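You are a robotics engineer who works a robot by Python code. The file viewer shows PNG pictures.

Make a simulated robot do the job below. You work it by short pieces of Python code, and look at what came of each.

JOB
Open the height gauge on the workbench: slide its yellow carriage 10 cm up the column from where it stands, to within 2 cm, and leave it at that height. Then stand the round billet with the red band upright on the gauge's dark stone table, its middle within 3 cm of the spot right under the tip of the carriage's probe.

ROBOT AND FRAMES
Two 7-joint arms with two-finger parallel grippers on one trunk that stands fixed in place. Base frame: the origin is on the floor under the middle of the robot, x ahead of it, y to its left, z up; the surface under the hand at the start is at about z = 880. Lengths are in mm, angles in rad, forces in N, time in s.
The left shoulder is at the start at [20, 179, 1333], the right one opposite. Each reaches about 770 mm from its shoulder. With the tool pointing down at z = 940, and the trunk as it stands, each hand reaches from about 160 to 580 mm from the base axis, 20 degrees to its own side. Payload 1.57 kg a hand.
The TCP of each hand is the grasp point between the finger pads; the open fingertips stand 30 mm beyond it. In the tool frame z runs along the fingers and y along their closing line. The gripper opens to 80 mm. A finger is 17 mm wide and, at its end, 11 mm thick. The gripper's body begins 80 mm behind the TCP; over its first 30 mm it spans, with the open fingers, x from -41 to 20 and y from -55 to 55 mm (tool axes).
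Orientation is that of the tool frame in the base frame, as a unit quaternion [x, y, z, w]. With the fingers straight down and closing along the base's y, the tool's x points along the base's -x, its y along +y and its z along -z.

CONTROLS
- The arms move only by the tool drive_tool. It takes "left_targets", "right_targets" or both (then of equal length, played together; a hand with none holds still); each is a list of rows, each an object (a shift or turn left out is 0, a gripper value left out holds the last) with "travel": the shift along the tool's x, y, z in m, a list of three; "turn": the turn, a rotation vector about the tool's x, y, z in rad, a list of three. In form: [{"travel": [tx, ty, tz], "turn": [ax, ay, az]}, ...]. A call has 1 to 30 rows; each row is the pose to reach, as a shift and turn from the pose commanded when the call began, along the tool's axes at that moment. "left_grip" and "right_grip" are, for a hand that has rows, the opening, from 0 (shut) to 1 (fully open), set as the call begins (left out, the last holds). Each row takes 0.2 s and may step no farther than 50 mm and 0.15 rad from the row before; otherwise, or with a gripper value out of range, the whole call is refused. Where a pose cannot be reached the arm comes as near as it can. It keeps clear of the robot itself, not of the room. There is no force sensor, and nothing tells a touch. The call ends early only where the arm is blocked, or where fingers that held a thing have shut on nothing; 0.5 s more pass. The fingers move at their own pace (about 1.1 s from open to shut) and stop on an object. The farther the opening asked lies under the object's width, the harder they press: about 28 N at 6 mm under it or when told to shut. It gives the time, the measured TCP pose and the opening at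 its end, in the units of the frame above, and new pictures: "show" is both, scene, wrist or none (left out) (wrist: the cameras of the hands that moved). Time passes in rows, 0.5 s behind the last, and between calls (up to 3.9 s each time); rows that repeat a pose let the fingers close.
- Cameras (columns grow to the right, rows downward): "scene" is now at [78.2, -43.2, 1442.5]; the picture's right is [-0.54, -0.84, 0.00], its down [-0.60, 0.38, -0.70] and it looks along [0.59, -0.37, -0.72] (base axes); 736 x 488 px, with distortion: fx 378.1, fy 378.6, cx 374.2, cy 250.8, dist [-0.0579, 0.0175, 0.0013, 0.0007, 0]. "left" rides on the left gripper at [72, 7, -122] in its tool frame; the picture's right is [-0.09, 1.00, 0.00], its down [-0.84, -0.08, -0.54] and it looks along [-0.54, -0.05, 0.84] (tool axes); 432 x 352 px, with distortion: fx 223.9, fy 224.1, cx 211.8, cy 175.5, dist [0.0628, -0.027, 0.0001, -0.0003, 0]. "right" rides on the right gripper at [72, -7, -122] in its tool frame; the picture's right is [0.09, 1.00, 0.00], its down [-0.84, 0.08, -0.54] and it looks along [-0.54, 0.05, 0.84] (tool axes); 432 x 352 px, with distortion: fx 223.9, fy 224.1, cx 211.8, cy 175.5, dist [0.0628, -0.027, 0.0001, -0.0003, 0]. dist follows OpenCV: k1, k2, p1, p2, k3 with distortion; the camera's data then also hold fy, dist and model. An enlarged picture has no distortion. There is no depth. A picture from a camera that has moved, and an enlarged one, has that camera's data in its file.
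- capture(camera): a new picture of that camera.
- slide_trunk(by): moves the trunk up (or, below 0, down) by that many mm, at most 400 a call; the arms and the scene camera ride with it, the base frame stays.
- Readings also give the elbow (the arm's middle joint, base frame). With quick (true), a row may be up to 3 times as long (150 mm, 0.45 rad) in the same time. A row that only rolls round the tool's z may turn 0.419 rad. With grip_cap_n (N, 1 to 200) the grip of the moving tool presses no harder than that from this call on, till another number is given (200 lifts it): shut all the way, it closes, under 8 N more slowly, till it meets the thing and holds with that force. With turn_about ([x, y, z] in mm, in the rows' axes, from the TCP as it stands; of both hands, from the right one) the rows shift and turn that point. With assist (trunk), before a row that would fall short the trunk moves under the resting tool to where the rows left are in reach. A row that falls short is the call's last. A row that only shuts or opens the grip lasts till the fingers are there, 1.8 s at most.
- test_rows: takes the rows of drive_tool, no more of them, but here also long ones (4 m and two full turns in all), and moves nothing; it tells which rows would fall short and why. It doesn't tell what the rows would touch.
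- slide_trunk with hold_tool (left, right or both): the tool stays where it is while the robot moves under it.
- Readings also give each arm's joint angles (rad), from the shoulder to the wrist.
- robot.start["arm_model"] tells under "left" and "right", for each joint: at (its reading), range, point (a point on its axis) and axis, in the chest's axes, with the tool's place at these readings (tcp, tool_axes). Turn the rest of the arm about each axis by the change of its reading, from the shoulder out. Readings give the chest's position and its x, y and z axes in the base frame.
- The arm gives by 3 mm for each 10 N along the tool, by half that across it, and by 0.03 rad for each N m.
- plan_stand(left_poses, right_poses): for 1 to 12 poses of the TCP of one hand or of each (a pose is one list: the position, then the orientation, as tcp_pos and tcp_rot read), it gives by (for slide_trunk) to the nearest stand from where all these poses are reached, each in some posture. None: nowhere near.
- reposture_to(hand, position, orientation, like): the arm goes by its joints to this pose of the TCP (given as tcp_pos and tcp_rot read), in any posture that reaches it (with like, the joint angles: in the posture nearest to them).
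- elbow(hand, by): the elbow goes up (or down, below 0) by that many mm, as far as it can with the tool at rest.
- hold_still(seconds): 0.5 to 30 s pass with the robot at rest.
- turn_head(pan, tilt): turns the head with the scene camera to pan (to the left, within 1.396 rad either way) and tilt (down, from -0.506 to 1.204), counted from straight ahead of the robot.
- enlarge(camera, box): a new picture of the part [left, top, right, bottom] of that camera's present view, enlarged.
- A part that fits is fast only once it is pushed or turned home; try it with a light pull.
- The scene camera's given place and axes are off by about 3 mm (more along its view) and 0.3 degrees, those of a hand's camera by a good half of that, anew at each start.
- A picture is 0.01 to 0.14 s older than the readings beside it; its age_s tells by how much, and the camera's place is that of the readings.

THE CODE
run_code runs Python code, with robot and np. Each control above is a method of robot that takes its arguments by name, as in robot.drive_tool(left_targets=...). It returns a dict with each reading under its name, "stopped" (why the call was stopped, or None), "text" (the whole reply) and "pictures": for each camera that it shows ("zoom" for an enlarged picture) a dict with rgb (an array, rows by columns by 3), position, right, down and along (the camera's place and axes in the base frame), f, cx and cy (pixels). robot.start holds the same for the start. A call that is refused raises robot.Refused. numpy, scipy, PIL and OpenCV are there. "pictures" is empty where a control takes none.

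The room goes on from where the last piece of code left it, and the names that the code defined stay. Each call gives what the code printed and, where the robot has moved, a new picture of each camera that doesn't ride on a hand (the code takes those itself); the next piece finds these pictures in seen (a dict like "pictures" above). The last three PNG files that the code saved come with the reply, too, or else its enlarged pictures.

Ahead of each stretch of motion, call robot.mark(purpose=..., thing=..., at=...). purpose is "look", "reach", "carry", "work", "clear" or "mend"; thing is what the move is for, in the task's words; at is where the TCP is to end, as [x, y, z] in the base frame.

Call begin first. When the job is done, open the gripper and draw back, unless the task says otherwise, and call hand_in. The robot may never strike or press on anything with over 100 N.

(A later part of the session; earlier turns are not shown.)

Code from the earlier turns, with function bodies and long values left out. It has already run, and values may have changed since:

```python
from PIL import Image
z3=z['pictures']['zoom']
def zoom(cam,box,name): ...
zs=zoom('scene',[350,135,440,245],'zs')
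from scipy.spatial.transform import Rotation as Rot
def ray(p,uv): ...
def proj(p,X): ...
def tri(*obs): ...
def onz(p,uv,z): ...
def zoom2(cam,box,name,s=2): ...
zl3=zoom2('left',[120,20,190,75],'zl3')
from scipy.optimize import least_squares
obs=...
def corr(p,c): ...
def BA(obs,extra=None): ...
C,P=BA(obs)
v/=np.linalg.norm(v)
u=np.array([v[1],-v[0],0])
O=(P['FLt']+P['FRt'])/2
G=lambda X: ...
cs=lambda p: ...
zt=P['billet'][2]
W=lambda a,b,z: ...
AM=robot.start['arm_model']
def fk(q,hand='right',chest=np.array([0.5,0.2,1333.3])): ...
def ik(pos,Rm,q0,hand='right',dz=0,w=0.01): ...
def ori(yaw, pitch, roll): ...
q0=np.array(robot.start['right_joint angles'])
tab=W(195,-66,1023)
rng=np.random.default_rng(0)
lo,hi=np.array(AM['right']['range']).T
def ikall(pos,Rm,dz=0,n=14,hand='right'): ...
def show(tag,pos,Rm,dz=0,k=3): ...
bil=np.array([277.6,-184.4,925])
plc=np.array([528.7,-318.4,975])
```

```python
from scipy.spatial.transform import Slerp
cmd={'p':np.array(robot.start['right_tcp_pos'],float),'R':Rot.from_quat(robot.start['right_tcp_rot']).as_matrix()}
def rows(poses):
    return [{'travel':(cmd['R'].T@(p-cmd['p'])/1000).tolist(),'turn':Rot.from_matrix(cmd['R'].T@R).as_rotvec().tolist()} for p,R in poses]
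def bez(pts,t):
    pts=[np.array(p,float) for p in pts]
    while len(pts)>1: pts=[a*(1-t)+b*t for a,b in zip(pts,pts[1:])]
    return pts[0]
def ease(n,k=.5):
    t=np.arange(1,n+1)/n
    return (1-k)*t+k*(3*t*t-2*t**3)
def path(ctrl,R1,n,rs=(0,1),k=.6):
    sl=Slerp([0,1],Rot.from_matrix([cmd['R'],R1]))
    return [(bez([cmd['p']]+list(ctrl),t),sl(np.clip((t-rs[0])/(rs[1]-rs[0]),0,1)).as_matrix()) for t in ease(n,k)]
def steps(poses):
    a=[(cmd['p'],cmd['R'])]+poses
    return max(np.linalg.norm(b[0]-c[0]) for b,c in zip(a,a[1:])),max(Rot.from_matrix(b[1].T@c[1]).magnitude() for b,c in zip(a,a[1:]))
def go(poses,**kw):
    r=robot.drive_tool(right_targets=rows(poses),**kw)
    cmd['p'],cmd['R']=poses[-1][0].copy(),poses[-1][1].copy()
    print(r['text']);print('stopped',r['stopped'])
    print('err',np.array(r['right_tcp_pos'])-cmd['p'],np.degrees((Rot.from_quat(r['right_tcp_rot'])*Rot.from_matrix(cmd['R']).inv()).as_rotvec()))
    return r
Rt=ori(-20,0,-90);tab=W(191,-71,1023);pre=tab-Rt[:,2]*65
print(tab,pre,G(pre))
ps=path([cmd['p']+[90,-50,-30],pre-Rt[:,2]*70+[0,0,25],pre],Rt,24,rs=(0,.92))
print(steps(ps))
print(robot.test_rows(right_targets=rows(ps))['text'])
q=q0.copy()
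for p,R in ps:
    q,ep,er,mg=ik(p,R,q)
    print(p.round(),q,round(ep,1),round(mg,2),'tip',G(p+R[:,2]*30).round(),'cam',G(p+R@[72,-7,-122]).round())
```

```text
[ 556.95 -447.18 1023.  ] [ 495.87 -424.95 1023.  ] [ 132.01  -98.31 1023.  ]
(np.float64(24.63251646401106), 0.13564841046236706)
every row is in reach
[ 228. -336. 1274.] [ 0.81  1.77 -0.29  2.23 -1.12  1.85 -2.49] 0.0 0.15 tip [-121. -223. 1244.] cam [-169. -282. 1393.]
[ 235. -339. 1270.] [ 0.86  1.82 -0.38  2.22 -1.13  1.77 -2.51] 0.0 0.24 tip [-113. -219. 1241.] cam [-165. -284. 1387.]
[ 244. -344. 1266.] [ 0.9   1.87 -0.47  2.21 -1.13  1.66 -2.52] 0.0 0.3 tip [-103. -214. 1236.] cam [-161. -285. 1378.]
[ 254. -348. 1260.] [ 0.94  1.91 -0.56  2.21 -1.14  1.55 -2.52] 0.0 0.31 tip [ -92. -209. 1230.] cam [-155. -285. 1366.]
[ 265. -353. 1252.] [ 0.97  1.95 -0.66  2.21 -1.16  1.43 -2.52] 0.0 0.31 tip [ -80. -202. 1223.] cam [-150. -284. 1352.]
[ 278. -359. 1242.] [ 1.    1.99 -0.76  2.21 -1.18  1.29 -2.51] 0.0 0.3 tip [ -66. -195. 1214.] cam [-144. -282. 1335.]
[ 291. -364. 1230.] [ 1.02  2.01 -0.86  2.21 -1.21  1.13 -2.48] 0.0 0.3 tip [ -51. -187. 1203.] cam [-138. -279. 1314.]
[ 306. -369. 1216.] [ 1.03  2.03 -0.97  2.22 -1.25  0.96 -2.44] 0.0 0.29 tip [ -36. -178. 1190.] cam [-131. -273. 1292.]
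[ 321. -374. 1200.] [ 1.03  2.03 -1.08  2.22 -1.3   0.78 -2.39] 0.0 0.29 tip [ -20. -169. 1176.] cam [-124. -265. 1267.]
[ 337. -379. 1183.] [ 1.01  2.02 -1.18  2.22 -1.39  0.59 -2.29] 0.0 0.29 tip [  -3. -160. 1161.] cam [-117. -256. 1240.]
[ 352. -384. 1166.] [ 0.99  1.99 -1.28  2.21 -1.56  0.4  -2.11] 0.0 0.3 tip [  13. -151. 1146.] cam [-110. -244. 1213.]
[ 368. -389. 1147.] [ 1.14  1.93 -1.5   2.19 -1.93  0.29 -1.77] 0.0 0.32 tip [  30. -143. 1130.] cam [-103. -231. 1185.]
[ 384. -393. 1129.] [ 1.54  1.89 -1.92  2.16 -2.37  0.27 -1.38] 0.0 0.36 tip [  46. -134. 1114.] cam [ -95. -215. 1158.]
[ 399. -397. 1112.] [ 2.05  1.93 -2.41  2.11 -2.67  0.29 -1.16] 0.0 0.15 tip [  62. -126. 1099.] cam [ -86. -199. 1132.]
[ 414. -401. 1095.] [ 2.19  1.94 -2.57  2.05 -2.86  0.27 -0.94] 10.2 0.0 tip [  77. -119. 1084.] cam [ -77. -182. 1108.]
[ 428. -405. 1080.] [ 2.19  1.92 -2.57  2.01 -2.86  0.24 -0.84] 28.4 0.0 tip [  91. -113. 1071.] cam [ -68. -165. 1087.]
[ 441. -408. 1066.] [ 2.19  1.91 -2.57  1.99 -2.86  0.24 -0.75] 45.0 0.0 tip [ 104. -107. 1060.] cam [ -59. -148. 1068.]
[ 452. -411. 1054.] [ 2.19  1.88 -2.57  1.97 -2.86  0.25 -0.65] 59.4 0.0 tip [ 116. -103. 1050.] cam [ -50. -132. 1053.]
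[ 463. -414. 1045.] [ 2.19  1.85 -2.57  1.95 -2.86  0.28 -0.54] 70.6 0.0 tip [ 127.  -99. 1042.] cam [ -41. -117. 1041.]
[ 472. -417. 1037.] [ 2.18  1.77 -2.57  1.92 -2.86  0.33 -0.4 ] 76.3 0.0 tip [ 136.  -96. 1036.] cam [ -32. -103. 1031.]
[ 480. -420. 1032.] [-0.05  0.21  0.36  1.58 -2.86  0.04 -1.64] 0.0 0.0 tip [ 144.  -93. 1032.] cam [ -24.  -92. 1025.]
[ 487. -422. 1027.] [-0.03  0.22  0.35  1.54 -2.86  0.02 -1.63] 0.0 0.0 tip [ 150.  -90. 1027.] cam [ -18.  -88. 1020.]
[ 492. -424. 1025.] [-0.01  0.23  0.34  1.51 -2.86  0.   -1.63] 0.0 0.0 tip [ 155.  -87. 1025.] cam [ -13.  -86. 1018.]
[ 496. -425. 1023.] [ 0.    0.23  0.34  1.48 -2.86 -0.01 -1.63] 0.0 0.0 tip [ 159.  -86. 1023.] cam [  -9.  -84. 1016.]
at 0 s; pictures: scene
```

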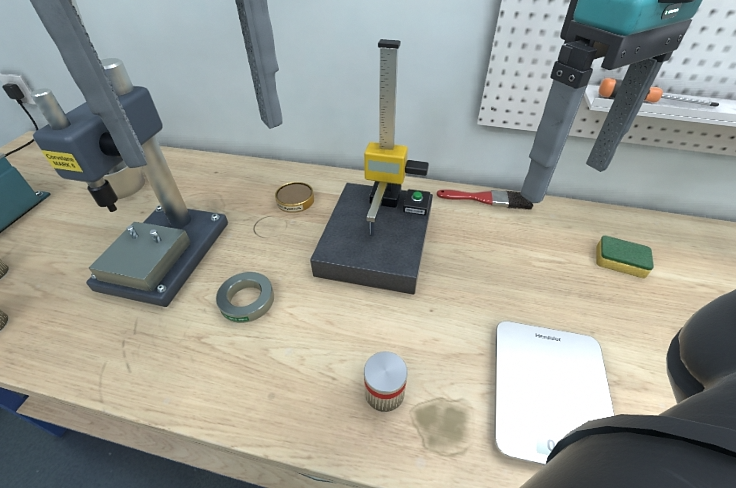

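```python
Rp=ori(65,30,0);Rq=ori(35,30,0)
bil=np.array([277.6,-184.4,924]);plc=np.array([528.7,-318.4,974])
seq=ps[1::2]+[(tab,Rt),(tab+[0,0,100],Rt),(pre+[0,0,100],Rt),(bil-Rp[:,2]*90,Rp),(bil,Rp),(bil+[0,0,70],Rp),(plc+[0,0,15],Rq),(plc,Rq),(plc-Rq[:,2]*100,Rq)]
r=robot.test_rows(right_targets=rows(seq));print(r)
for qs in([0.4,0.95,-0.8,1.5,-1.2,-0.5,-2.2],[0.7,1.1,-1.3,1.5,-1.0,-0.7,-2.2]):
    qg,ep,er,mg=ik(pre,Rt,np.array(qs));print(qg,ep,mg)
    for t in np.linspace(0,1,11):
        p,R,pts=fk(q0+(qg-q0)*t)
        print(p.round(),'tip',G(p+R[:,2]*30).round(),'cam',G(p+R@[72,-7,-122]).round(),'elb',pts[3].round())
```

```text
{'stopped': None, 'text': 'right hand would fall short: row 16, 17, 18, 19, 20, 21 (row 16: joint 1 at its end (1 is at the shoulder); short by 4.0 mm and 0.017 rad; another posture of the arm reaches the last pose; with assist the robot looks for a place from which the rows are in reach)', 'right hand would fall short': 'row 16, 17, 18, 19, 20, 21 (row 16: joint 1 at its end (1 is at the shoulder); short by 4.0 mm and 0.017 rad; another posture of the arm reaches the last pose; with assist the robot looks for a place from which the rows are in reach)', 'pictures': {}}
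[ 0.21  0.99 -0.79  1.48 -1.1  -0.84 -2.44] 0.002448350240252775 0.5571313978219803
[ 223. -333. 1275.] tip [-126. -225. 1245.] cam [-172. -281. 1397.] elb [  15. -468. 1379.]
[ 278. -295. 1256.] tip [-117. -152. 1227.] cam [-151. -244. 1364.] elb [  32. -470. 1362.]
[ 333. -264. 1245.] tip [-102.  -84. 1219.] cam [-132. -206. 1332.] elb [  47. -470. 1343.]
[ 387. -246. 1237.] tip [ -76.  -28. 1216.] cam [-114. -168. 1301.] elb [  60. -469. 1323.]
[ 438. -244. 1226.] tip [ -39.   15. 1211.] cam [ -94. -133. 1270.] elb [  70. -466. 1301.]
[ 483. -256. 1210.] tip [   6.   41. 1199.] cam [ -73. -103. 1236.] elb [  78. -461. 1279.]
[ 518. -281. 1184.] tip [  54.   48. 1177.] cam [ -52.  -81. 1199.] elb [  83. -454. 1256.]
[ 540. -315. 1150.] tip [  99.   37. 1146.] cam [ -33.  -68. 1157.] elb [  85. -446. 1233.]
[ 543. -354. 1109.] tip [ 134.    9. 1106.] cam [ -17.  -64. 1112.] elb [  85. -436. 1210.]
[ 529. -392. 1065.] tip [ 156.  -33. 1064.] cam [  -9.  -70. 1064.] elb [  82. -425. 1187.]
[ 496. -425. 1023.] tip [ 159.  -86. 1023.] cam [  -9.  -84. 1016.] elb [  77. -412. 1166.]
[ 0.56  1.09 -1.32  1.48 -0.96 -1.03 -2.31] 0.0013804051266803378 0.6926898623349156
[ 223. -333. 1275.] tip [-126. -225. 1245.] cam [-172. -281. 1397.] elb [  15. -468. 1379.]
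[ 277. -293. 1253.] tip [-120. -151. 1224.] cam [-152. -244. 1361.] elb [  29. -470. 1363.]
[ 331. -262. 1239.] tip [-105.  -84. 1214.] cam [-134. -204. 1328.] elb [  43. -470. 1346.]
[ 386. -245. 1228.] tip [ -78.  -27. 1207.] cam [-116. -165. 1296.] elb [  56. -469. 1329.]
[ 438. -245. 1213.] tip [ -39.   14. 1198.] cam [ -96. -130. 1264.] elb [  67. -467. 1311.]
[ 483. -259. 1192.] tip [   8.   38. 1180.] cam [ -75. -100. 1228.] elb [  78. -463. 1293.]
[ 517. -286. 1161.] tip [  57.   43. 1153.] cam [ -54.  -78. 1189.] elb [  87. -458. 1275.]
[ 537. -320. 1125.] tip [ 101.   31. 1119.] cam [ -34.  -66. 1146.] elb [  95. -451. 1256.]
[ 539. -358. 1086.] tip [ 135.    2. 1082.] cam [ -19.  -63. 1101.] elb [ 101. -444. 1238.]
[ 525. -394. 1051.] tip [ 155.  -39. 1048.] cam [ -10.  -70. 1057.] elb [ 106. -435. 1220.]
[ 496. -425. 1023.] tip [ 159.  -86. 1023.] cam [  -9.  -84. 1016.] elb [ 110. -425. 1203.]
at 0 s; pictures: scene
```

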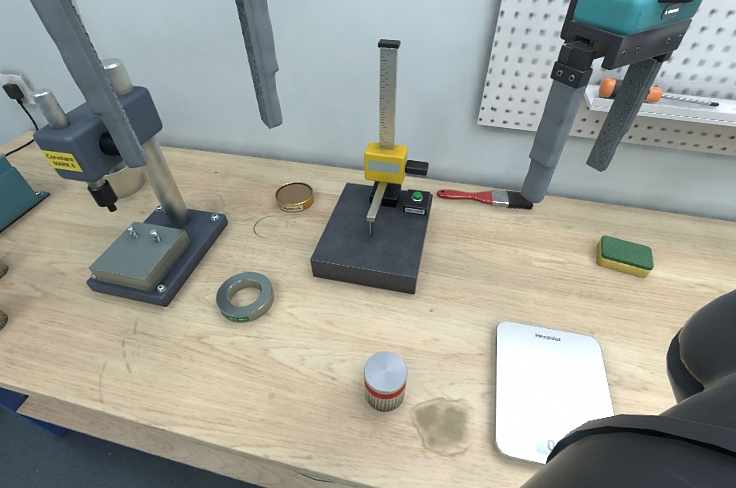

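```python
for yp,pt,yq in[(50,30,30),(75,30,35),(85,30,40),(95,30,45),(75,20,35),(75,40,35),(90,40,45)]:
    Rp=ori(yp,pt,0);Rq=ori(yq,pt,0)
    seq=ps[1::2]+[(tab,Rt),(tab+[0,0,100],Rt),(pre+[0,0,100],Rt),(bil-Rp[:,2]*90,Rp),(bil,Rp),(bil+[0,0,70],Rp),(plc+[0,0,15],Rq),(plc,Rq),(plc-Rq[:,2]*100,Rq)]
    print(yp,pt,yq,robot.test_rows(right_targets=rows(seq))['text'])
```

```text
50 30 30 every row is in reach
75 30 35 right hand would fall short: row 16, 17, 18, 19, 20, 21 (row 16: joint 1 at its end (1 is at the shoulder); short by 19.0 mm and 0.105 rad; another posture of the arm reaches the last pose; with assist the robot looks for a place from which the rows are in reach)
85 30 40 every row is in reach
95 30 45 every row is in reach
75 20 35 right hand would fall short: row 16, 17, 18, 19, 20, 21 (row 16: joint 1 at its end (1 is at the shoulder); short by 59.0 mm and 0.401 rad; another posture of the arm reaches the last pose; with assist the robot looks for a place from which the rows are in reach)
75 40 35 every row is in reach
90 40 45 right hand would fall short: row 16, 17, 18, 19, 20, 21 (row 16: joint 1 at its end (1 is at the shoulder); short by 4.0 mm and 0.017 rad; another posture of the arm reaches the last pose; with assist the robot looks for a place from which the rows are in reach)
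at 0 s; pictures: scene
```

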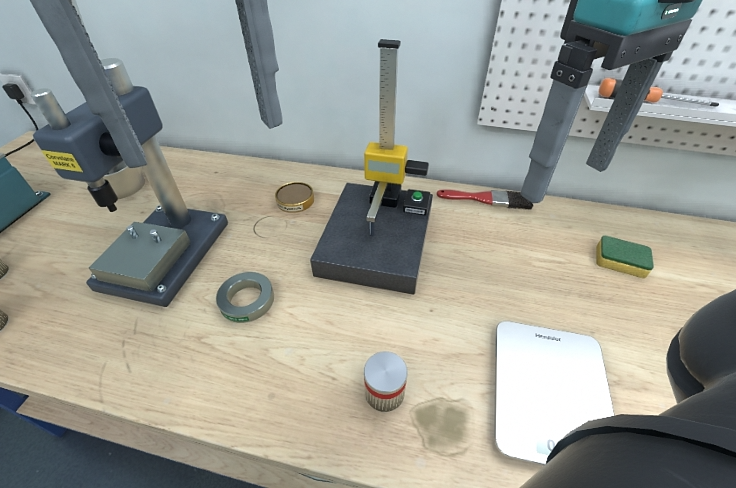

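```python
def smoothpath(qa,qb,ref,R1,n,dz=0,wp=1/150.):
    # cubic joint-space curve whose TCP keeps near the reference positions; returns poses
    ch=np.array([0.5,0.2,1333.3+dz]);ts=np.linspace(0,1,13)
    def cur(x):return [qa,x[:7],x[7:14],x[14:]]
    def r(x):
        Q=np.array([bez(cur(x),t) for t in ts]);out=list((np.diff(Q,axis=0)*np.array([1.5,1.5,1.2,1,1,1,1])).ravel())
        for t,q in zip(ts[1:-1],Q[1:-1]): out+=list((fk(q,chest=ch)[0]-bez(ref,t))*wp)
        p,R,_=fk(Q[-1],chest=ch);out+=list((p-ref[-1])/2)+list(Rot.from_matrix(R@R1.T).as_rotvec()*100)
        out+=list(np.maximum(0,.35-np.minimum(Q-lo,hi-Q)).ravel()*2)
        return np.array(out)
    s=least_squares(r,np.r_[qa+(qb-qa)/3,qa+(qb-qa)*2/3,qb],max_nfev=60)
    out=[]
    for t in ease(n,.6):
        q=bez(cur(s.x),t);p,R,pts=fk(q,chest=ch);R=Rot.from_matrix(R).as_matrix();out.append((p,R))
        print(p.round(),q,'tip',G(p+R[:,2]*30).round(),'cam',G(p+R@[72,-7,-122]).round(),'elb',pts[3].round())
    out[-1]=(np.array(ref[-1]),R1)
    return out
ps=smoothpath(q0,qg,[cmd['p'],cmd['p']+[110,0,-50],pre-Rt[:,2]*45+[0,0,45],pre],Rt,23)
print(steps(ps))
Rp=ori(85,30,0);Rq=ori(40,30,0)
print(robot.test_rows(right_targets=rows(ps+[(tab,Rt),(tab+[0,0,100],Rt),(pre+[0,0,100],Rt),(bil-Rp[:,2]*90,Rp),(bil,Rp),(plc+[0,0,15],Rq),(plc-Rq[:,2]*100,Rq)]))['text'])
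```

```text
[ 231. -332. 1272.] [ 0.76  1.73 -0.24  2.22 -1.12  1.88 -2.46] tip [-122. -219. 1242.] cam [-168. -277. 1393.] elb [  12. -467. 1382.]
[ 240. -332. 1267.] [ 0.75  1.75 -0.27  2.2  -1.12  1.81 -2.46] tip [-116. -210. 1237.] cam [-162. -273. 1386.] elb [  10. -467. 1385.]
[ 252. -332. 1261.] [ 0.73  1.77 -0.3   2.17 -1.12  1.73 -2.46] tip [-108. -201. 1231.] cam [-155. -268. 1378.] elb [   7. -466. 1389.]
[ 265. -333. 1254.] [ 0.71  1.79 -0.34  2.14 -1.13  1.64 -2.46] tip [ -98. -191. 1224.] cam [-146. -263. 1368.] elb [   5. -465. 1393.]
[ 280. -335. 1244.] [ 0.68  1.81 -0.38  2.11 -1.13  1.53 -2.46] tip [ -86. -180. 1215.] cam [-137. -257. 1356.] elb [   3. -464. 1396.]
[ 296. -339. 1233.] [ 0.65  1.83 -0.43  2.08 -1.13  1.42 -2.45] tip [ -72. -170. 1204.] cam [-127. -251. 1341.] elb [   3. -464. 1399.]
[ 312. -343. 1220.] [ 0.62  1.84 -0.48  2.05 -1.12  1.3  -2.45] tip [ -57. -160. 1192.] cam [-116. -246. 1324.] elb [   3. -463. 1401.]
[ 328. -349. 1205.] [ 0.58  1.84 -0.53  2.02 -1.12  1.18 -2.45] tip [ -41. -150. 1178.] cam [-105. -240. 1305.] elb [   5. -463. 1401.]
[ 345. -355. 1189.] [ 0.54  1.84 -0.58  1.99 -1.12  1.04 -2.45] tip [ -24. -141. 1162.] cam [ -94. -234. 1284.] elb [   8. -464. 1399.]
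[ 362. -362. 1172.] [ 0.51  1.83 -0.63  1.96 -1.11  0.91 -2.44] tip [  -6. -132. 1146.] cam [ -83. -228. 1261.] elb [  13. -465. 1395.]
[ 379. -369. 1154.] [ 0.47  1.8  -0.68  1.93 -1.11  0.76 -2.44] tip [  13. -124. 1129.] cam [ -73. -221. 1237.] elb [  18. -466. 1388.]
[ 396. -376. 1135.] [ 0.43  1.77 -0.72  1.89 -1.1   0.61 -2.44] tip [  31. -115. 1112.] cam [ -63. -214. 1211.] elb [  23. -468. 1378.]
[ 413. -383. 1118.] [ 0.4   1.73 -0.76  1.86 -1.09  0.46 -2.44] tip [  50. -107. 1096.] cam [ -54. -205. 1185.] elb [  29. -470. 1365.]
[ 429. -390. 1101.] [ 0.37  1.67 -0.79  1.82 -1.09  0.31 -2.43] tip [  69.  -99. 1081.] cam [ -45. -195. 1160.] elb [  36. -471. 1349.]
[ 445. -396. 1085.] [ 0.34  1.61 -0.82  1.78 -1.08  0.15 -2.43] tip [  87.  -92. 1068.] cam [ -38. -184. 1135.] elb [  42. -471. 1330.]
[ 459. -403. 1071.] [ 0.32  1.54 -0.85  1.74 -1.08 -0.   -2.43] tip [ 104.  -86. 1057.] cam [ -31. -172. 1111.] elb [  48. -469. 1309.]
[ 472. -409. 1060.] [ 0.3   1.46 -0.87  1.7  -1.07 -0.16 -2.42] tip [ 120.  -82. 1047.] cam [ -24. -158. 1089.] elb [  54. -466. 1287.]
[ 482. -414. 1050.] [ 0.29  1.38 -0.88  1.66 -1.07 -0.31 -2.42] tip [ 133.  -79. 1040.] cam [ -19. -144. 1070.] elb [  60. -461. 1264.]
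[ 489. -418. 1042.] [ 0.28  1.3  -0.89  1.62 -1.07 -0.45 -2.42] tip [ 144.  -78. 1035.] cam [ -15. -130. 1054.] elb [  65. -453. 1242.]
[ 494. -422. 1035.] [ 0.27  1.22 -0.9   1.58 -1.07 -0.59 -2.42] tip [ 152.  -79. 1031.] cam [ -12. -116. 1040.] elb [  71. -444. 1221.]
[ 496. -424. 1030.] [ 0.27  1.14 -0.9   1.54 -1.07 -0.71 -2.42] tip [ 157.  -81. 1027.] cam [ -10. -104. 1030.] elb [  76. -435. 1202.]
[ 497. -425. 1026.] [ 0.27  1.08 -0.9   1.51 -1.07 -0.81 -2.42] tip [ 159.  -83. 1025.] cam [  -9.  -93. 1022.] elb [  80. -425. 1186.]
[ 496. -425. 1023.] [ 0.28  1.03 -0.9   1.48 -1.07 -0.89 -2.41] tip [ 159.  -86. 1023.] cam [  -9.  -84. 1016.] elb [  84. -416. 1174.]
(np.float64(25.86266665283763), 0.13801990260944877)
every row is in reach
at 0 s; pictures: scene
```

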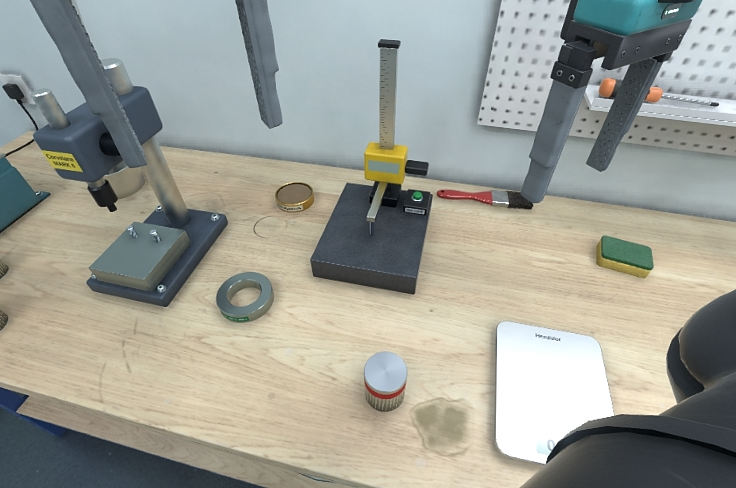

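```python
robot.mark(purpose='reach',thing='yellow carriage of the height gauge',at=tab.tolist())
r=go(ps,right_grip=0.5,show='wrist')
R1=r['pictures']['right']
Image.fromarray(R1['rgb']).resize((864,704),Image.LANCZOS).save('R1.png')
c=proj(R1,W(195,-50,1023))[0];print(c)
zr4=zoom2('right',[int(c[0]-75),int(c[1]-60),int(c[0]+75),int(c[1]+60)],'zr4')
```

```text
time_s: 5.0
left_tcp_pos: [332.6, -68.4, 1341.7]
left_tcp_rot: [-0.001, 1.0, -0.001, 0.0]
left_finger_gap: 80.2
left_joint angles: [2.166, 0.127, -1.548, 1.466, -0.99, 1.717, -1.751]
left_elbow: [262.1, 185.2, 1498.4]
right_tcp_pos: [496.6, -425.0, 1022.6]
right_tcp_rot: [0.579, 0.405, 0.406, 0.579]
right_finger_gap: 40.3
right_joint angles: [0.309, 1.031, -0.948, 1.478, -1.061, -0.908, -2.402]
right_elbow: [87.2, -417.9, 1176.6]
right joints allow a turn about the tool's z of: [6.283, -0.698]
trunk travel left (down, up): [-386.0, 184.0]
chest position: [0.6, 0.3, 1333.3]
chest axes: [[1.0, 0.0, -0.0001], [0.0, 1.0, -0.0001], [0.0001, 0.0001, 1.0]]
head pan, tilt: [-0.565, 0.798]
stopped None
err [ 0.73 -0.05 -0.4 ] [ 0.05 -0.07  0.01]
[213.65 106.44]
zr4 (349, 432, 3) 649.1
at 5 s; pictures: scene, R1.png, zr4.png
```

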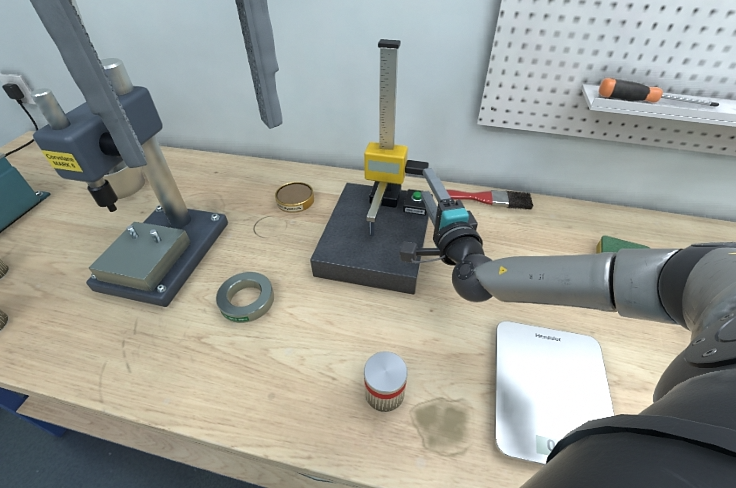

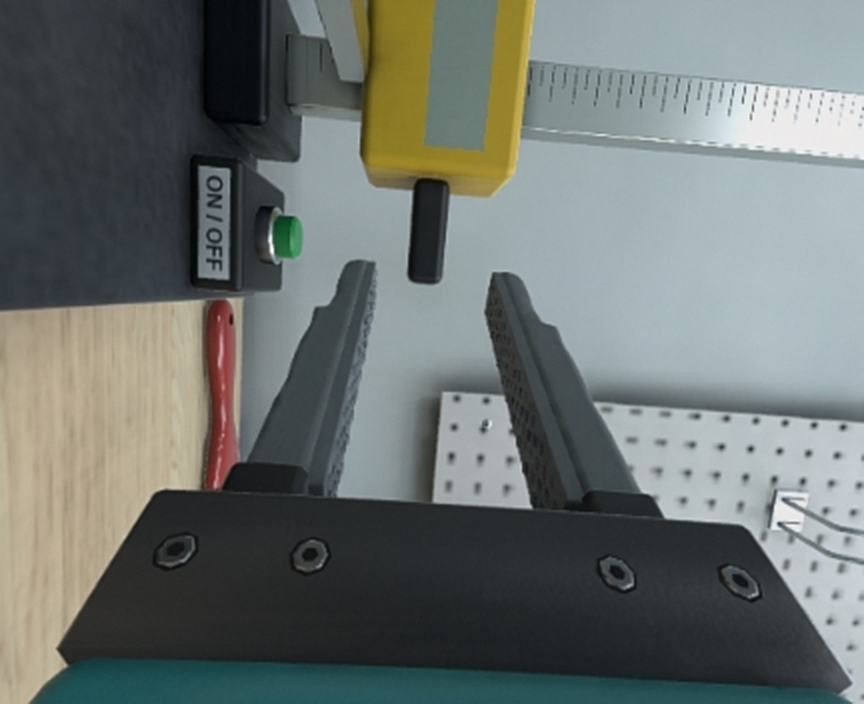

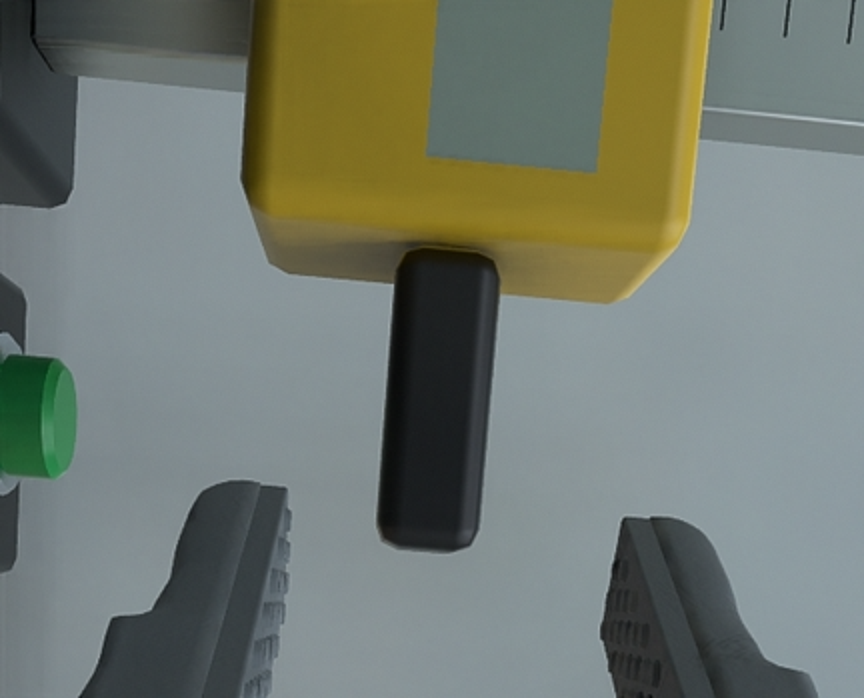

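```python
def onu(p,uv,a):
    o,d=ray(p,uv);return o+d*(a-(o-O)@u)/(d@u)
for n,uv,a in[('dispBR',(427,156),180),('dispTR',(597,173),180),('tab in bot',(397,262),190),('tab in top',(499,268),190),('tab out bot',(377,535),190),('tab out top',(478,545),190),('carr bot',(243,205),182),('carr top',(688,240),182)]:
    print(n,G(onu(zr4,uv,a)))
for n,uv in[('dispBR',(427,156)),('dispTR',(597,173)),('button',(64,420))]:
    X,e=tri(*[(corr(p,C[k]),w) for k,p,w in obs[n]],(zr4,uv));print(n,G(X),e)
pm=np.array(r['right_tcp_pos']);Rm=Rot.from_quat(r['right_tcp_rot']).as_matrix()
print(proj(zr4,[pm+Rm@[8.5,s*20.15,30] for s in(-1,1)]))
```

```text
dispBR [ 180.    -26.86 1019.03]
dispTR [ 180.    -26.87 1042.84]
tab in bot [ 190.    -39.09 1016.02]
tab in top [ 190.    -38.57 1031.11]
tab out bot [ 190.    -78.92 1016.15]
tab out top [ 190.    -79.14 1031.57]
carr bot [182.   -35.18 993.94]
carr top [ 182.    -34.07 1057.02]
dispBR [ 178.5   -30.49 1018.97] [1.22 1.24 0.66 3.05]
dispTR [ 178.5   -30.43 1042.36] [1.05 1.51 0.53 3.  ]
button [192.37 -69.18 967.25] [1.14 1.77 0.97 3.48]
[[269.85 509.13]
 [588.4  536.68]]
at 5 s; pictures: none, as the robot has not moved
```

```python
def tool_on_x(p,uv,x):
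    o,d=ray(p,uv);o=Rm.T@(o-pm);d=Rm.T@d
    return o+d*(x-o[0])/d[0]
for uv in[(175,550),(310,555),(616,573),(740,582)]:print(tool_on_x(R1,((uv[0]+.5)/2-.5,(uv[1]+.5)/2-.5),20))
for uv in[(288,487),(624,517),(259,482),(651,517)]:print(tool_on_x(zr4,uv,8.5))
zs2=zoom('scene',[390,145,470,225],'zs2')
print(proj(cs(zs2),[pm+Rm@[sx*8.5,31.15,30] for sx in(-1,1)]))
```

```text
[ 20.   -32.43 -88.55]
[ 20.   -16.2  -88.51]
[ 20.    23.01 -88.55]
[ 20.    39.24 -88.6 ]
[  8.5  -18.57  37.72]
[ 8.5  25.69 37.51]
[  8.5  -22.42  38.56]
[ 8.5  29.42 38.32]
zs2 (486, 736, 3) 2274.1
[[376.1  135.5 ]
 [322.23 142.17]]
at 5 s; pictures: zs2.png
```

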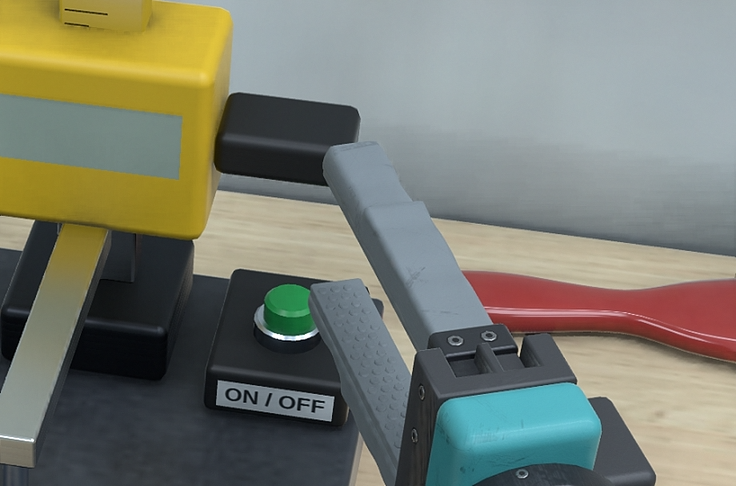

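```python
tab=W(190,-71,1021)
robot.mark(purpose='reach',thing='yellow carriage of the height gauge',at=tab.tolist())
r=go(path([tab],Rt,5))
r=go([(tab,Rt)],right_grip=0,show='wrist')
R2=r['pictures']['right']
Image.fromarray(R2['rgb']).resize((864,704),Image.LANCZOS).save('R2.png')
zs3=zoom('scene',[350,135,440,245],'zs3')
```

```text
time_s: 6.4
left_tcp_pos: [332.6, -68.5, 1341.7]
left_tcp_rot: [-0.001, 1.0, 0.0, 0.001]
left_finger_gap: 80.2
left_joint angles: [2.166, 0.127, -1.548, 1.466, -0.99, 1.717, -1.751]
left_elbow: [262.1, 185.2, 1498.4]
right_tcp_pos: [557.1, -446.8, 1020.1]
right_tcp_rot: [0.579, 0.405, 0.406, 0.579]
right_finger_gap: 40.3
right_joint angles: [0.492, 0.881, -0.955, 1.141, -1.175, -0.716, -2.295]
right_elbow: [128.8, -387.4, 1163.3]
right joints allow a turn about the tool's z of: [5.411, -0.698]
trunk travel left (down, up): [-386.0, 184.0]
chest position: [0.6, 0.2, 1333.3]
chest axes: [[1.0, 0.0, -0.0001], [0.0, 1.0, 0.0], [0.0001, 0.0, 1.0]]
head pan, tilt: [-0.565, 0.798]
stopped None
err [ 0.86 -0.32 -0.9 ] [ 0.05 -0.07  0.01]
time_s: 7.1
left_tcp_pos: [332.3, -68.4, 1341.8]
left_tcp_rot: [-0.001, 1.0, -0.001, 0.0]
left_finger_gap: 80.2
left_joint angles: [2.166, 0.127, -1.548, 1.466, -0.99, 1.717, -1.751]
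left_elbow: [262.1, 185.2, 1498.4]
right_tcp_pos: [557.5, -446.6, 1020.9]
right_tcp_rot: [0.579, 0.405, 0.406, 0.579]
right_finger_gap: 15.6
right_joint angles: [0.492, 0.883, -0.953, 1.147, -1.169, -0.716, -2.3]
right_elbow: [130.6, -388.2, 1163.0]
right joints allow a turn about the tool's z of: [5.411, -0.698]
trunk travel left (down, up): [-386.0, 184.0]
chest position: [0.3, 0.3, 1333.3]
chest axes: [[1.0, 0.0, 0.0001], [0.0, 1.0, -0.0001], [-0.0001, 0.0001, 1.0]]
head pan, tilt: [-0.565, 0.798]
stopped None
err [ 1.26 -0.12 -0.1 ] [ 0.05 -0.07  0.01]
zs3 (486, 736, 3) 1659.3
at 7 s; pictures: scene, R2.png, zs3.png
```

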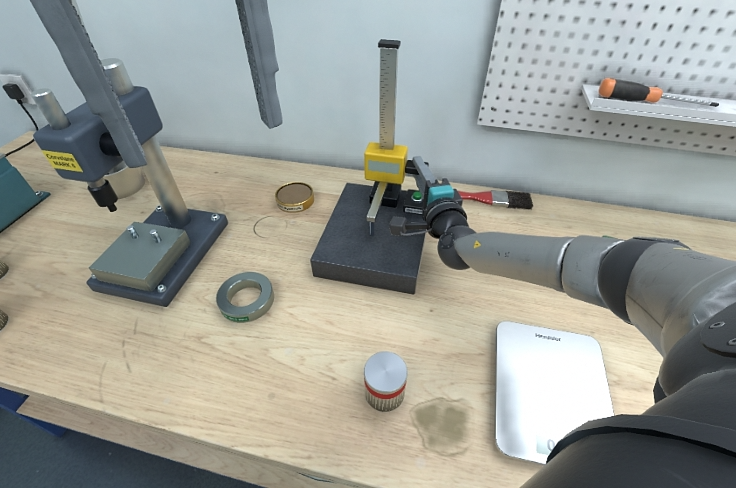

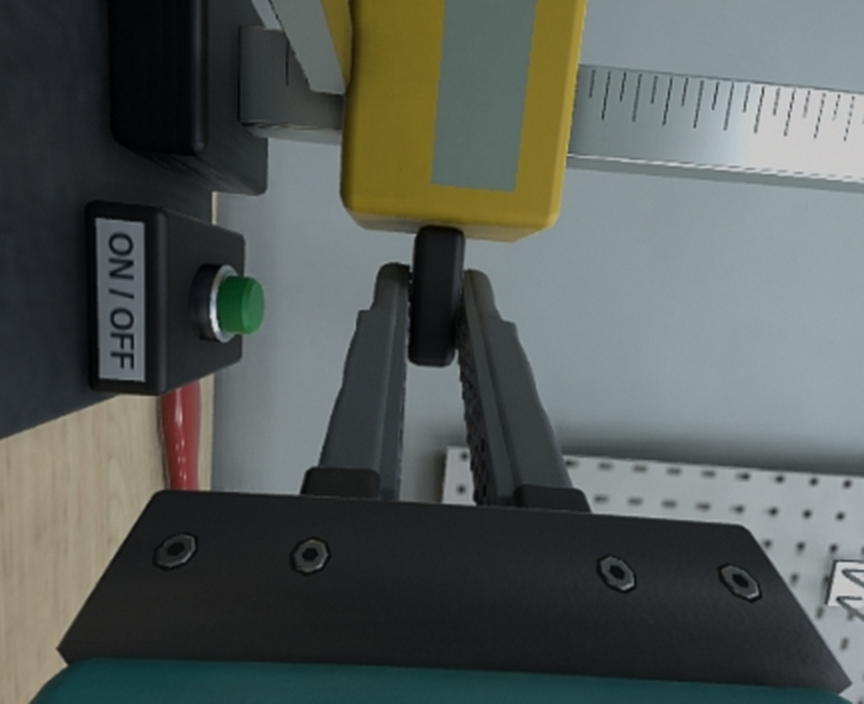

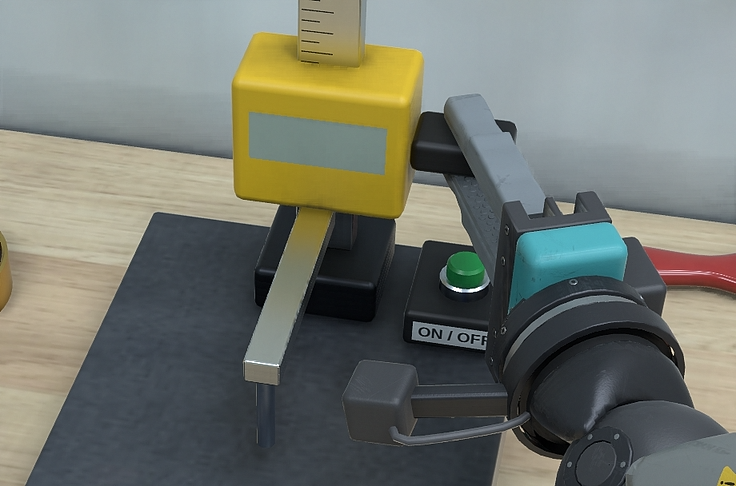

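```python
top=tab+[0,0,101]
ps=path([top],Rt,12,k=.8)
t=robot.test_rows(right_targets=rows(ps))['text'];print(t)
if t.startswith('every'):
    robot.mark(purpose='work',thing='yellow carriage of the height gauge',at=top.tolist())
    r=go(ps,show='wrist')
    R3=r['pictures']['right']
    Image.fromarray(R3['rgb']).resize((864,704),Image.LANCZOS).save('R3.png')
    zs4=zoom('scene',[350,85,440,195],'zs4')
    zs5=zoom('scene',[300,120,460,300],'zs5')
```

```text
every row is in reach
time_s: 10.0
left_tcp_pos: [332.9, -68.8, 1341.6]
left_tcp_rot: [-0.001, 1.0, 0.0, 0.0]
left_finger_gap: 80.2
left_joint angles: [2.166, 0.127, -1.548, 1.466, -0.99, 1.717, -1.751]
left_elbow: [262.1, 185.2, 1498.4]
right_tcp_pos: [556.0, -446.6, 1121.6]
right_tcp_rot: [0.58, 0.405, 0.405, 0.579]
right_finger_gap: 15.6
right_joint angles: [0.536, 1.114, -0.895, 1.529, -0.749, -0.733, -2.681]
right_elbow: [111.2, -431.5, 1215.6]
right joints allow a turn about the tool's z of: [6.283, -0.349]
trunk travel left (down, up): [-386.0, 184.0]
chest position: [1.0, -0.1, 1333.3]
chest axes: [[1.0, 0.0, -0.0004], [0.0, 1.0, 0.0002], [0.0004, -0.0002, 1.0]]
head pan, tilt: [-0.565, 0.798]
stopped None
err [-0.24 -0.12 -0.4 ] [ 0.07  0.05 -0.1 ]
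zs4 (486, 736, 3) 1641.1
zs5 (486, 736, 3) 1014.5
at 10 s; pictures: scene, R3.png, zs4.png, zs5.png
```

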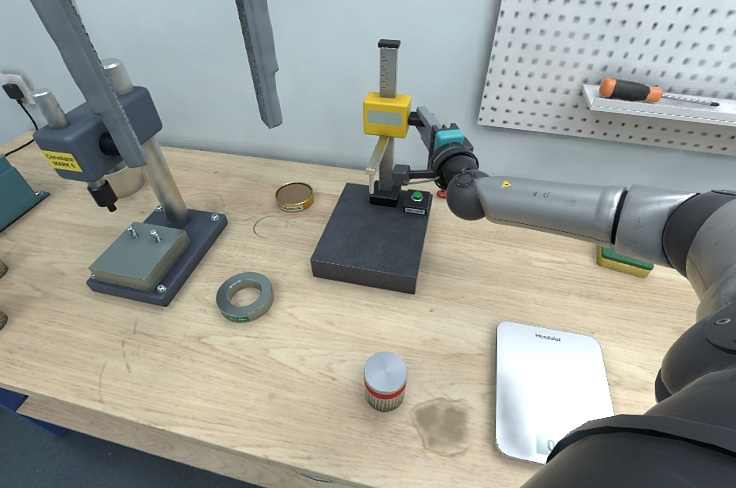

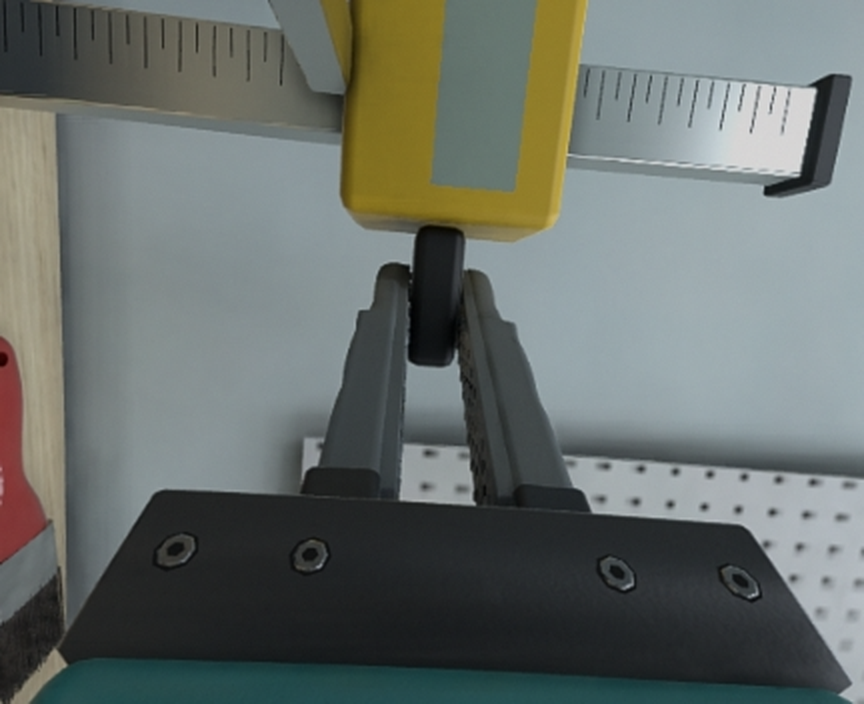

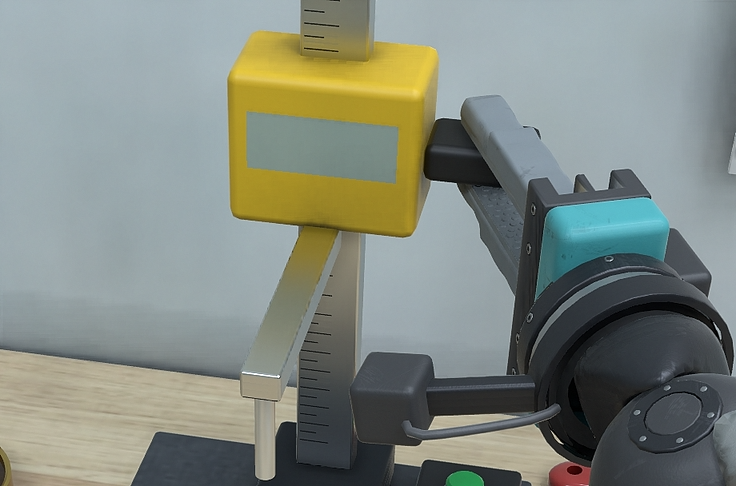

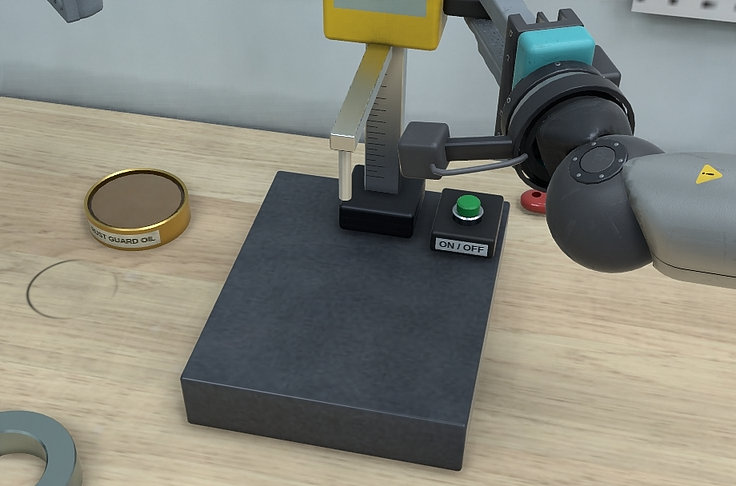

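```python
for n,a,b in[('dispTR',(387,128),(399,127)),('dispBL',(250,158),(247,167))]:
    print(n,G(onu(cs(zs),a,180)),G(onu(cs(zs4),b,180)))
print('probe',G(onu(cs(zs4),(265,476),80)))
qn=np.array(r['right_joint angles'])
Rp=ori(75,30,0);Rq=ori(40,30,0)
bil=np.array([277.6,-184.4,922]);pb=bil-Rp[:,2]*85
back=top-Rt[:,2]*55
qa=ik(back,Rt,qn)[0];qb=ik(pb,Rp,np.array([0.1,1.3,-1.0,1.7,-0.5,0.7,-2.1]))[0];print(qa,qb)
out=[(top,Rt),(top,Rt),(top-Rt[:,2]*8,Rt),(top-Rt[:,2]*28,Rt),(back,Rt)]
ps=smoothpath(qa,qb,[back,back-Rt[:,2]*90,pb-Rp[:,2]*70+[20,0,10],pb],Rp,21)
print(steps(out+ps))
print(robot.test_rows(right_targets=rows(out[-1:]+ps+[(bil,Rp),(bil+[0,0,70],Rp),(plc+[0,0,15],Rq),(plc,Rq),(plc-Rq[:,2]*100,Rq)]))['text'])
```

```text
dispTR [ 180.    -31.26 1041.68] [ 180.    -31.31 1142.57]
dispBL [ 180.     29.83 1017.5 ] [ 180.     30.31 1119.07]
probe [  80.      0.26 1041.46]
[ 0.4   1.25 -0.92  1.78 -0.75 -0.91 -2.63] [ 0.06  1.45 -0.94  1.7  -0.29  0.79 -2.26]
[ 500. -427. 1123.] [ 0.4   1.3  -0.93  1.81 -0.73 -0.87 -2.62] tip [ 163.  -83. 1123.] cam [  -5.  -88. 1119.] elb [  75. -454. 1248.]
[ 494. -424. 1124.] [ 0.4   1.36 -0.94  1.84 -0.71 -0.81 -2.61] tip [ 156.  -84. 1122.] cam [ -12.  -98. 1124.] elb [  68. -459. 1263.]
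[ 485. -420. 1123.] [ 0.4   1.43 -0.96  1.88 -0.69 -0.73 -2.6 ] tip [ 146.  -86. 1119.] cam [ -20. -110. 1129.] elb [  60. -464. 1280.]
[ 474. -415. 1119.] [ 0.4   1.5  -0.97  1.92 -0.66 -0.65 -2.59] tip [ 133.  -89. 1113.] cam [ -31. -122. 1133.] elb [  52. -468. 1298.]
[ 460. -408. 1113.] [ 0.39  1.57 -0.99  1.96 -0.63 -0.56 -2.57] tip [ 116.  -92. 1105.] cam [ -43. -135. 1138.] elb [  44. -470. 1316.]
[ 444. -399. 1104.] [ 0.39  1.63 -1.01  1.99 -0.61 -0.45 -2.56] tip [  97.  -97. 1094.] cam [ -56. -148. 1141.] elb [  37. -471. 1332.]
[ 426. -389. 1094.] [ 0.39  1.68 -1.03  2.02 -0.58 -0.35 -2.54] tip [  75. -102. 1081.] cam [ -70. -160. 1144.] elb [  31. -471. 1347.]
[ 406. -379. 1082.] [ 0.38  1.73 -1.05  2.04 -0.56 -0.23 -2.52] tip [  51. -108. 1066.] cam [ -83. -171. 1146.] elb [  26. -470. 1358.]
[ 386. -367. 1070.] [ 0.38  1.76 -1.06  2.05 -0.54 -0.12 -2.5 ] tip [  25. -114. 1052.] cam [ -96. -182. 1147.] elb [  22. -470. 1366.]
[ 366. -356. 1057.] [ 0.38  1.77 -1.08  2.05 -0.51 -0.01 -2.48] tip [  -0. -120. 1038.] cam [-107. -190. 1148.] elb [  20. -469. 1370.]
[ 346. -344. 1045.] [ 0.37  1.78 -1.1   2.04 -0.49  0.1  -2.46] tip [ -25. -125. 1025.] cam [-115. -198. 1147.] elb [  20. -469. 1371.]
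[ 328. -333. 1034.] [ 0.36  1.77 -1.11  2.03 -0.47  0.21 -2.44] tip [ -49. -130. 1013.] cam [-122. -204. 1145.] elb [  20. -469. 1369.]
[ 312. -321. 1024.] [ 0.36  1.75 -1.13  2.   -0.44  0.31 -2.42] tip [ -72. -133. 1002.] cam [-127. -208. 1142.] elb [  22. -470. 1363.]
[ 298. -310. 1014.] [ 0.35  1.72 -1.14  1.97 -0.41  0.4  -2.4 ] tip [ -92. -135.  993.] cam [-130. -212. 1138.] elb [  25. -471. 1355.]
[ 287. -300. 1005.] [ 0.34  1.69 -1.16  1.93 -0.39  0.49 -2.39] tip [-110. -136.  984.] cam [-131. -213. 1132.] elb [  28. -471. 1345.]
[ 278. -290.  996.] [ 0.34  1.65 -1.17  1.89 -0.36  0.56 -2.37] tip [-125. -135.  977.] cam [-131. -214. 1125.] elb [  32. -471. 1334.]
[ 271. -281.  989.] [ 0.33  1.61 -1.18  1.84 -0.33  0.62 -2.35] tip [-138. -134.  970.] cam [-131. -214. 1118.] elb [  36. -471. 1322.]
[ 266. -273.  981.] [ 0.32  1.56 -1.19  1.8  -0.3   0.68 -2.34] tip [-149. -131.  964.] cam [-130. -213. 1109.] elb [  39. -470. 1310.]
[ 262. -266.  975.] [ 0.32  1.52 -1.2   1.76 -0.27  0.72 -2.33] tip [-158. -128.  958.] cam [-129. -212. 1101.] elb [  43. -469. 1299.]
[ 260. -260.  969.] [ 0.31  1.49 -1.21  1.73 -0.25  0.76 -2.32] tip [-164. -125.  953.] cam [-128. -211. 1094.] elb [  45. -467. 1289.]
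[ 259. -256.  965.] [ 0.31  1.46 -1.22  1.7  -0.23  0.78 -2.31] tip [-169. -123.  950.] cam [-127. -209. 1088.] elb [  47. -466. 1281.]
(np.float64(26.999999999999936), 0.12395547047801389)
every row is in reach
at 10 s; pictures: scene
```

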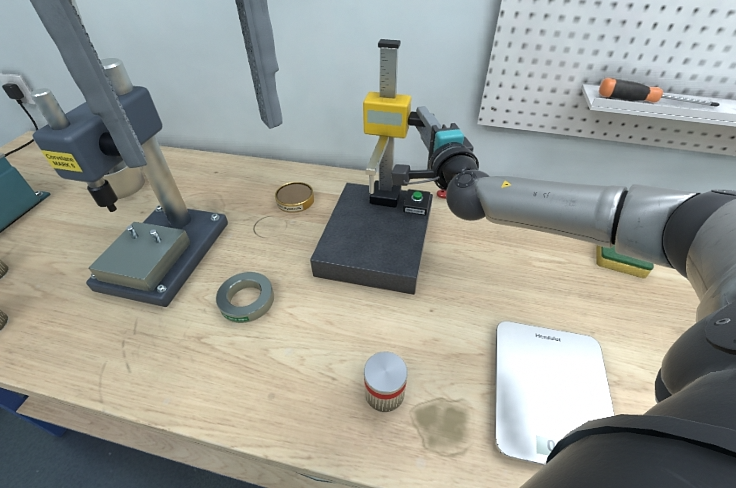

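```python
robot.mark(purpose='clear',thing='yellow carriage of the height gauge',at=back.tolist())
r=go([(top,Rt)],right_grip=0.5)
zs6=zoom('scene',[350,85,440,195],'zs6')
```

```text
time_s: 10.9
left_tcp_pos: [332.5, -68.5, 1341.6]
left_tcp_rot: [-0.001, 1.0, -0.001, 0.0]
left_finger_gap: 80.2
left_joint angles: [2.166, 0.127, -1.548, 1.466, -0.99, 1.717, -1.751]
left_elbow: [262.1, 185.2, 1498.4]
right_tcp_pos: [557.8, -446.0, 1124.6]
right_tcp_rot: [0.58, 0.406, 0.405, 0.579]
right_finger_gap: 39.8
right_joint angles: [0.538, 1.114, -0.895, 1.529, -0.747, -0.731, -2.684]
right_elbow: [111.2, -431.5, 1215.6]
right joints allow a turn about the tool's z of: [6.283, -0.349]
trunk travel left (down, up): [-386.0, 184.0]
chest position: [0.5, 0.2, 1333.3]
chest axes: [[1.0, 0.0, 0.0], [0.0, 1.0, 0.0], [0.0, 0.0, 1.0]]
head pan, tilt: [-0.565, 0.798]
stopped None
err [1.56 0.48 2.6 ] [ 0.02  0.11 -0.04]
zs6 (486, 736, 3) 1641.1
at 11 s; pictures: scene, zs6.png
```

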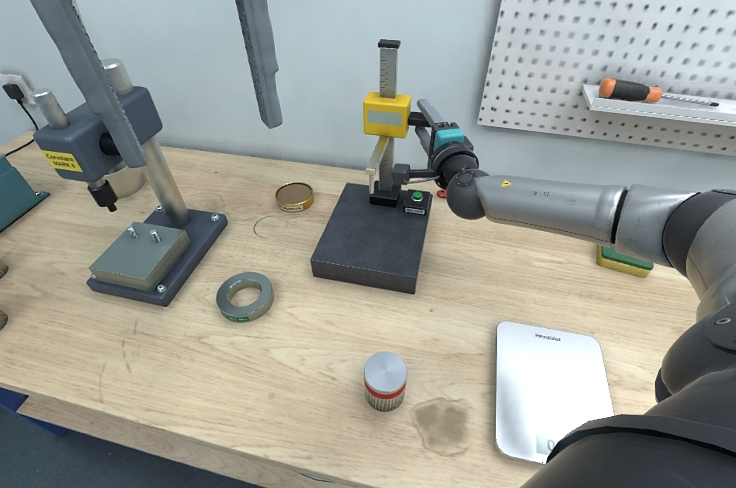

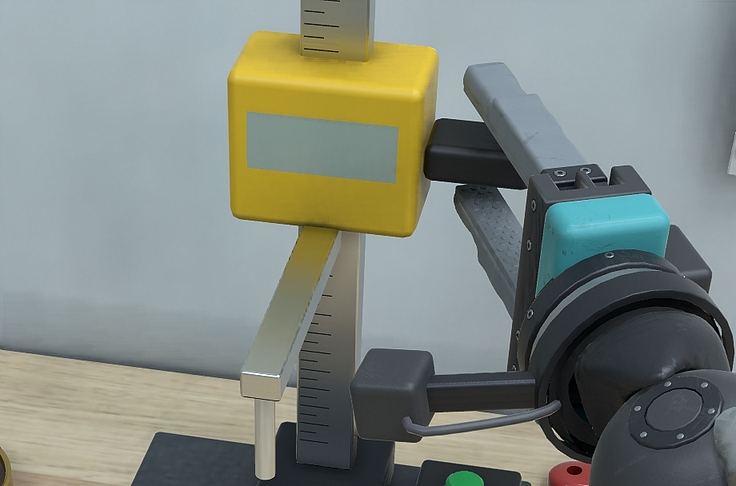

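```python
def retime(poses,n,k=.5,L=230):
    a=[(cmd['p'],cmd['R'])]+list(poses)
    d=[np.hypot(np.linalg.norm(b[0]-c[0]),L*Rot.from_matrix(b[1].T@c[1]).magnitude()) for b,c in zip(a,a[1:])]
    s=np.r_[0,np.cumsum(np.array(d)+1e-6)];s/=s[-1]
    sl=Slerp(s,Rot.from_matrix([x[1] for x in a]));Pp=np.array([x[0] for x in a])
    return [(np.array([np.interp(t,s,Pp[:,i]) for i in range(3)]),sl(min(t,1)).as_matrix()) for t in ease(n,k)]
pp=retime(out[2:]+ps,22);print(steps(pp))
t=robot.test_rows(right_targets=rows(pp+[(bil,Rp),(bil+[0,0,70],Rp),(plc+[0,0,15],Rq),(plc,Rq),(plc-Rq[:,2]*100,Rq)]))['text'];print(t)
if t.startswith('every') and steps(pp)[1]<.15:
    robot.mark(purpose='reach',thing='round billet with the red band',at=bil.tolist())
    r=go(pp,right_grip=1,show='wrist')
    R4=r['pictures']['right']
    Image.fromarray(R4['rgb']).resize((864,704),Image.LANCZOS).save('R4.png')
    c=proj(R4,bil)[0];print(c)
    zr5=zoom2('right',[int(c[0]-75),int(c[1]-60),int(c[0]+75),int(c[1]+60)],'zr5')
```

```text
(np.float64(24.798877593521954), 0.11721177257223646)
every row is in reach
time_s: 16.0
left_tcp_pos: [332.5, -68.5, 1341.7]
left_tcp_rot: [-0.001, 1.0, -0.001, 0.0]
left_finger_gap: 80.2
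left_joint angles: [2.166, 0.127, -1.548, 1.466, -0.99, 1.717, -1.751]
left_elbow: [262.1, 185.2, 1498.4]
right_tcp_pos: [258.4, -255.3, 964.6]
right_tcp_rot: [0.686, 0.527, 0.398, -0.306]
right_finger_gap: 79.8
right_joint angles: [0.38, 1.461, -1.297, 1.7, -0.215, 0.778, -2.318]
right_elbow: [49.6, -470.3, 1279.9]
right joints allow a turn about the tool's z of: [5.411, -0.698]
trunk travel left (down, up): [-386.0, 184.0]
chest position: [0.6, 0.2, 1333.3]
chest axes: [[1.0, 0.0, 0.0], [0.0, 1.0, 0.0], [0.0, 0.0, 1.0]]
head pan, tilt: [-0.565, 0.798]
stopped None
err [-0.15  0.2   0.1 ] [ 0.25 -0.05  0.08]
[209.25 121.23]
zr5 (349, 432, 3) 649.1
at 16 s; pictures: scene, R4.png, zr5.png
```

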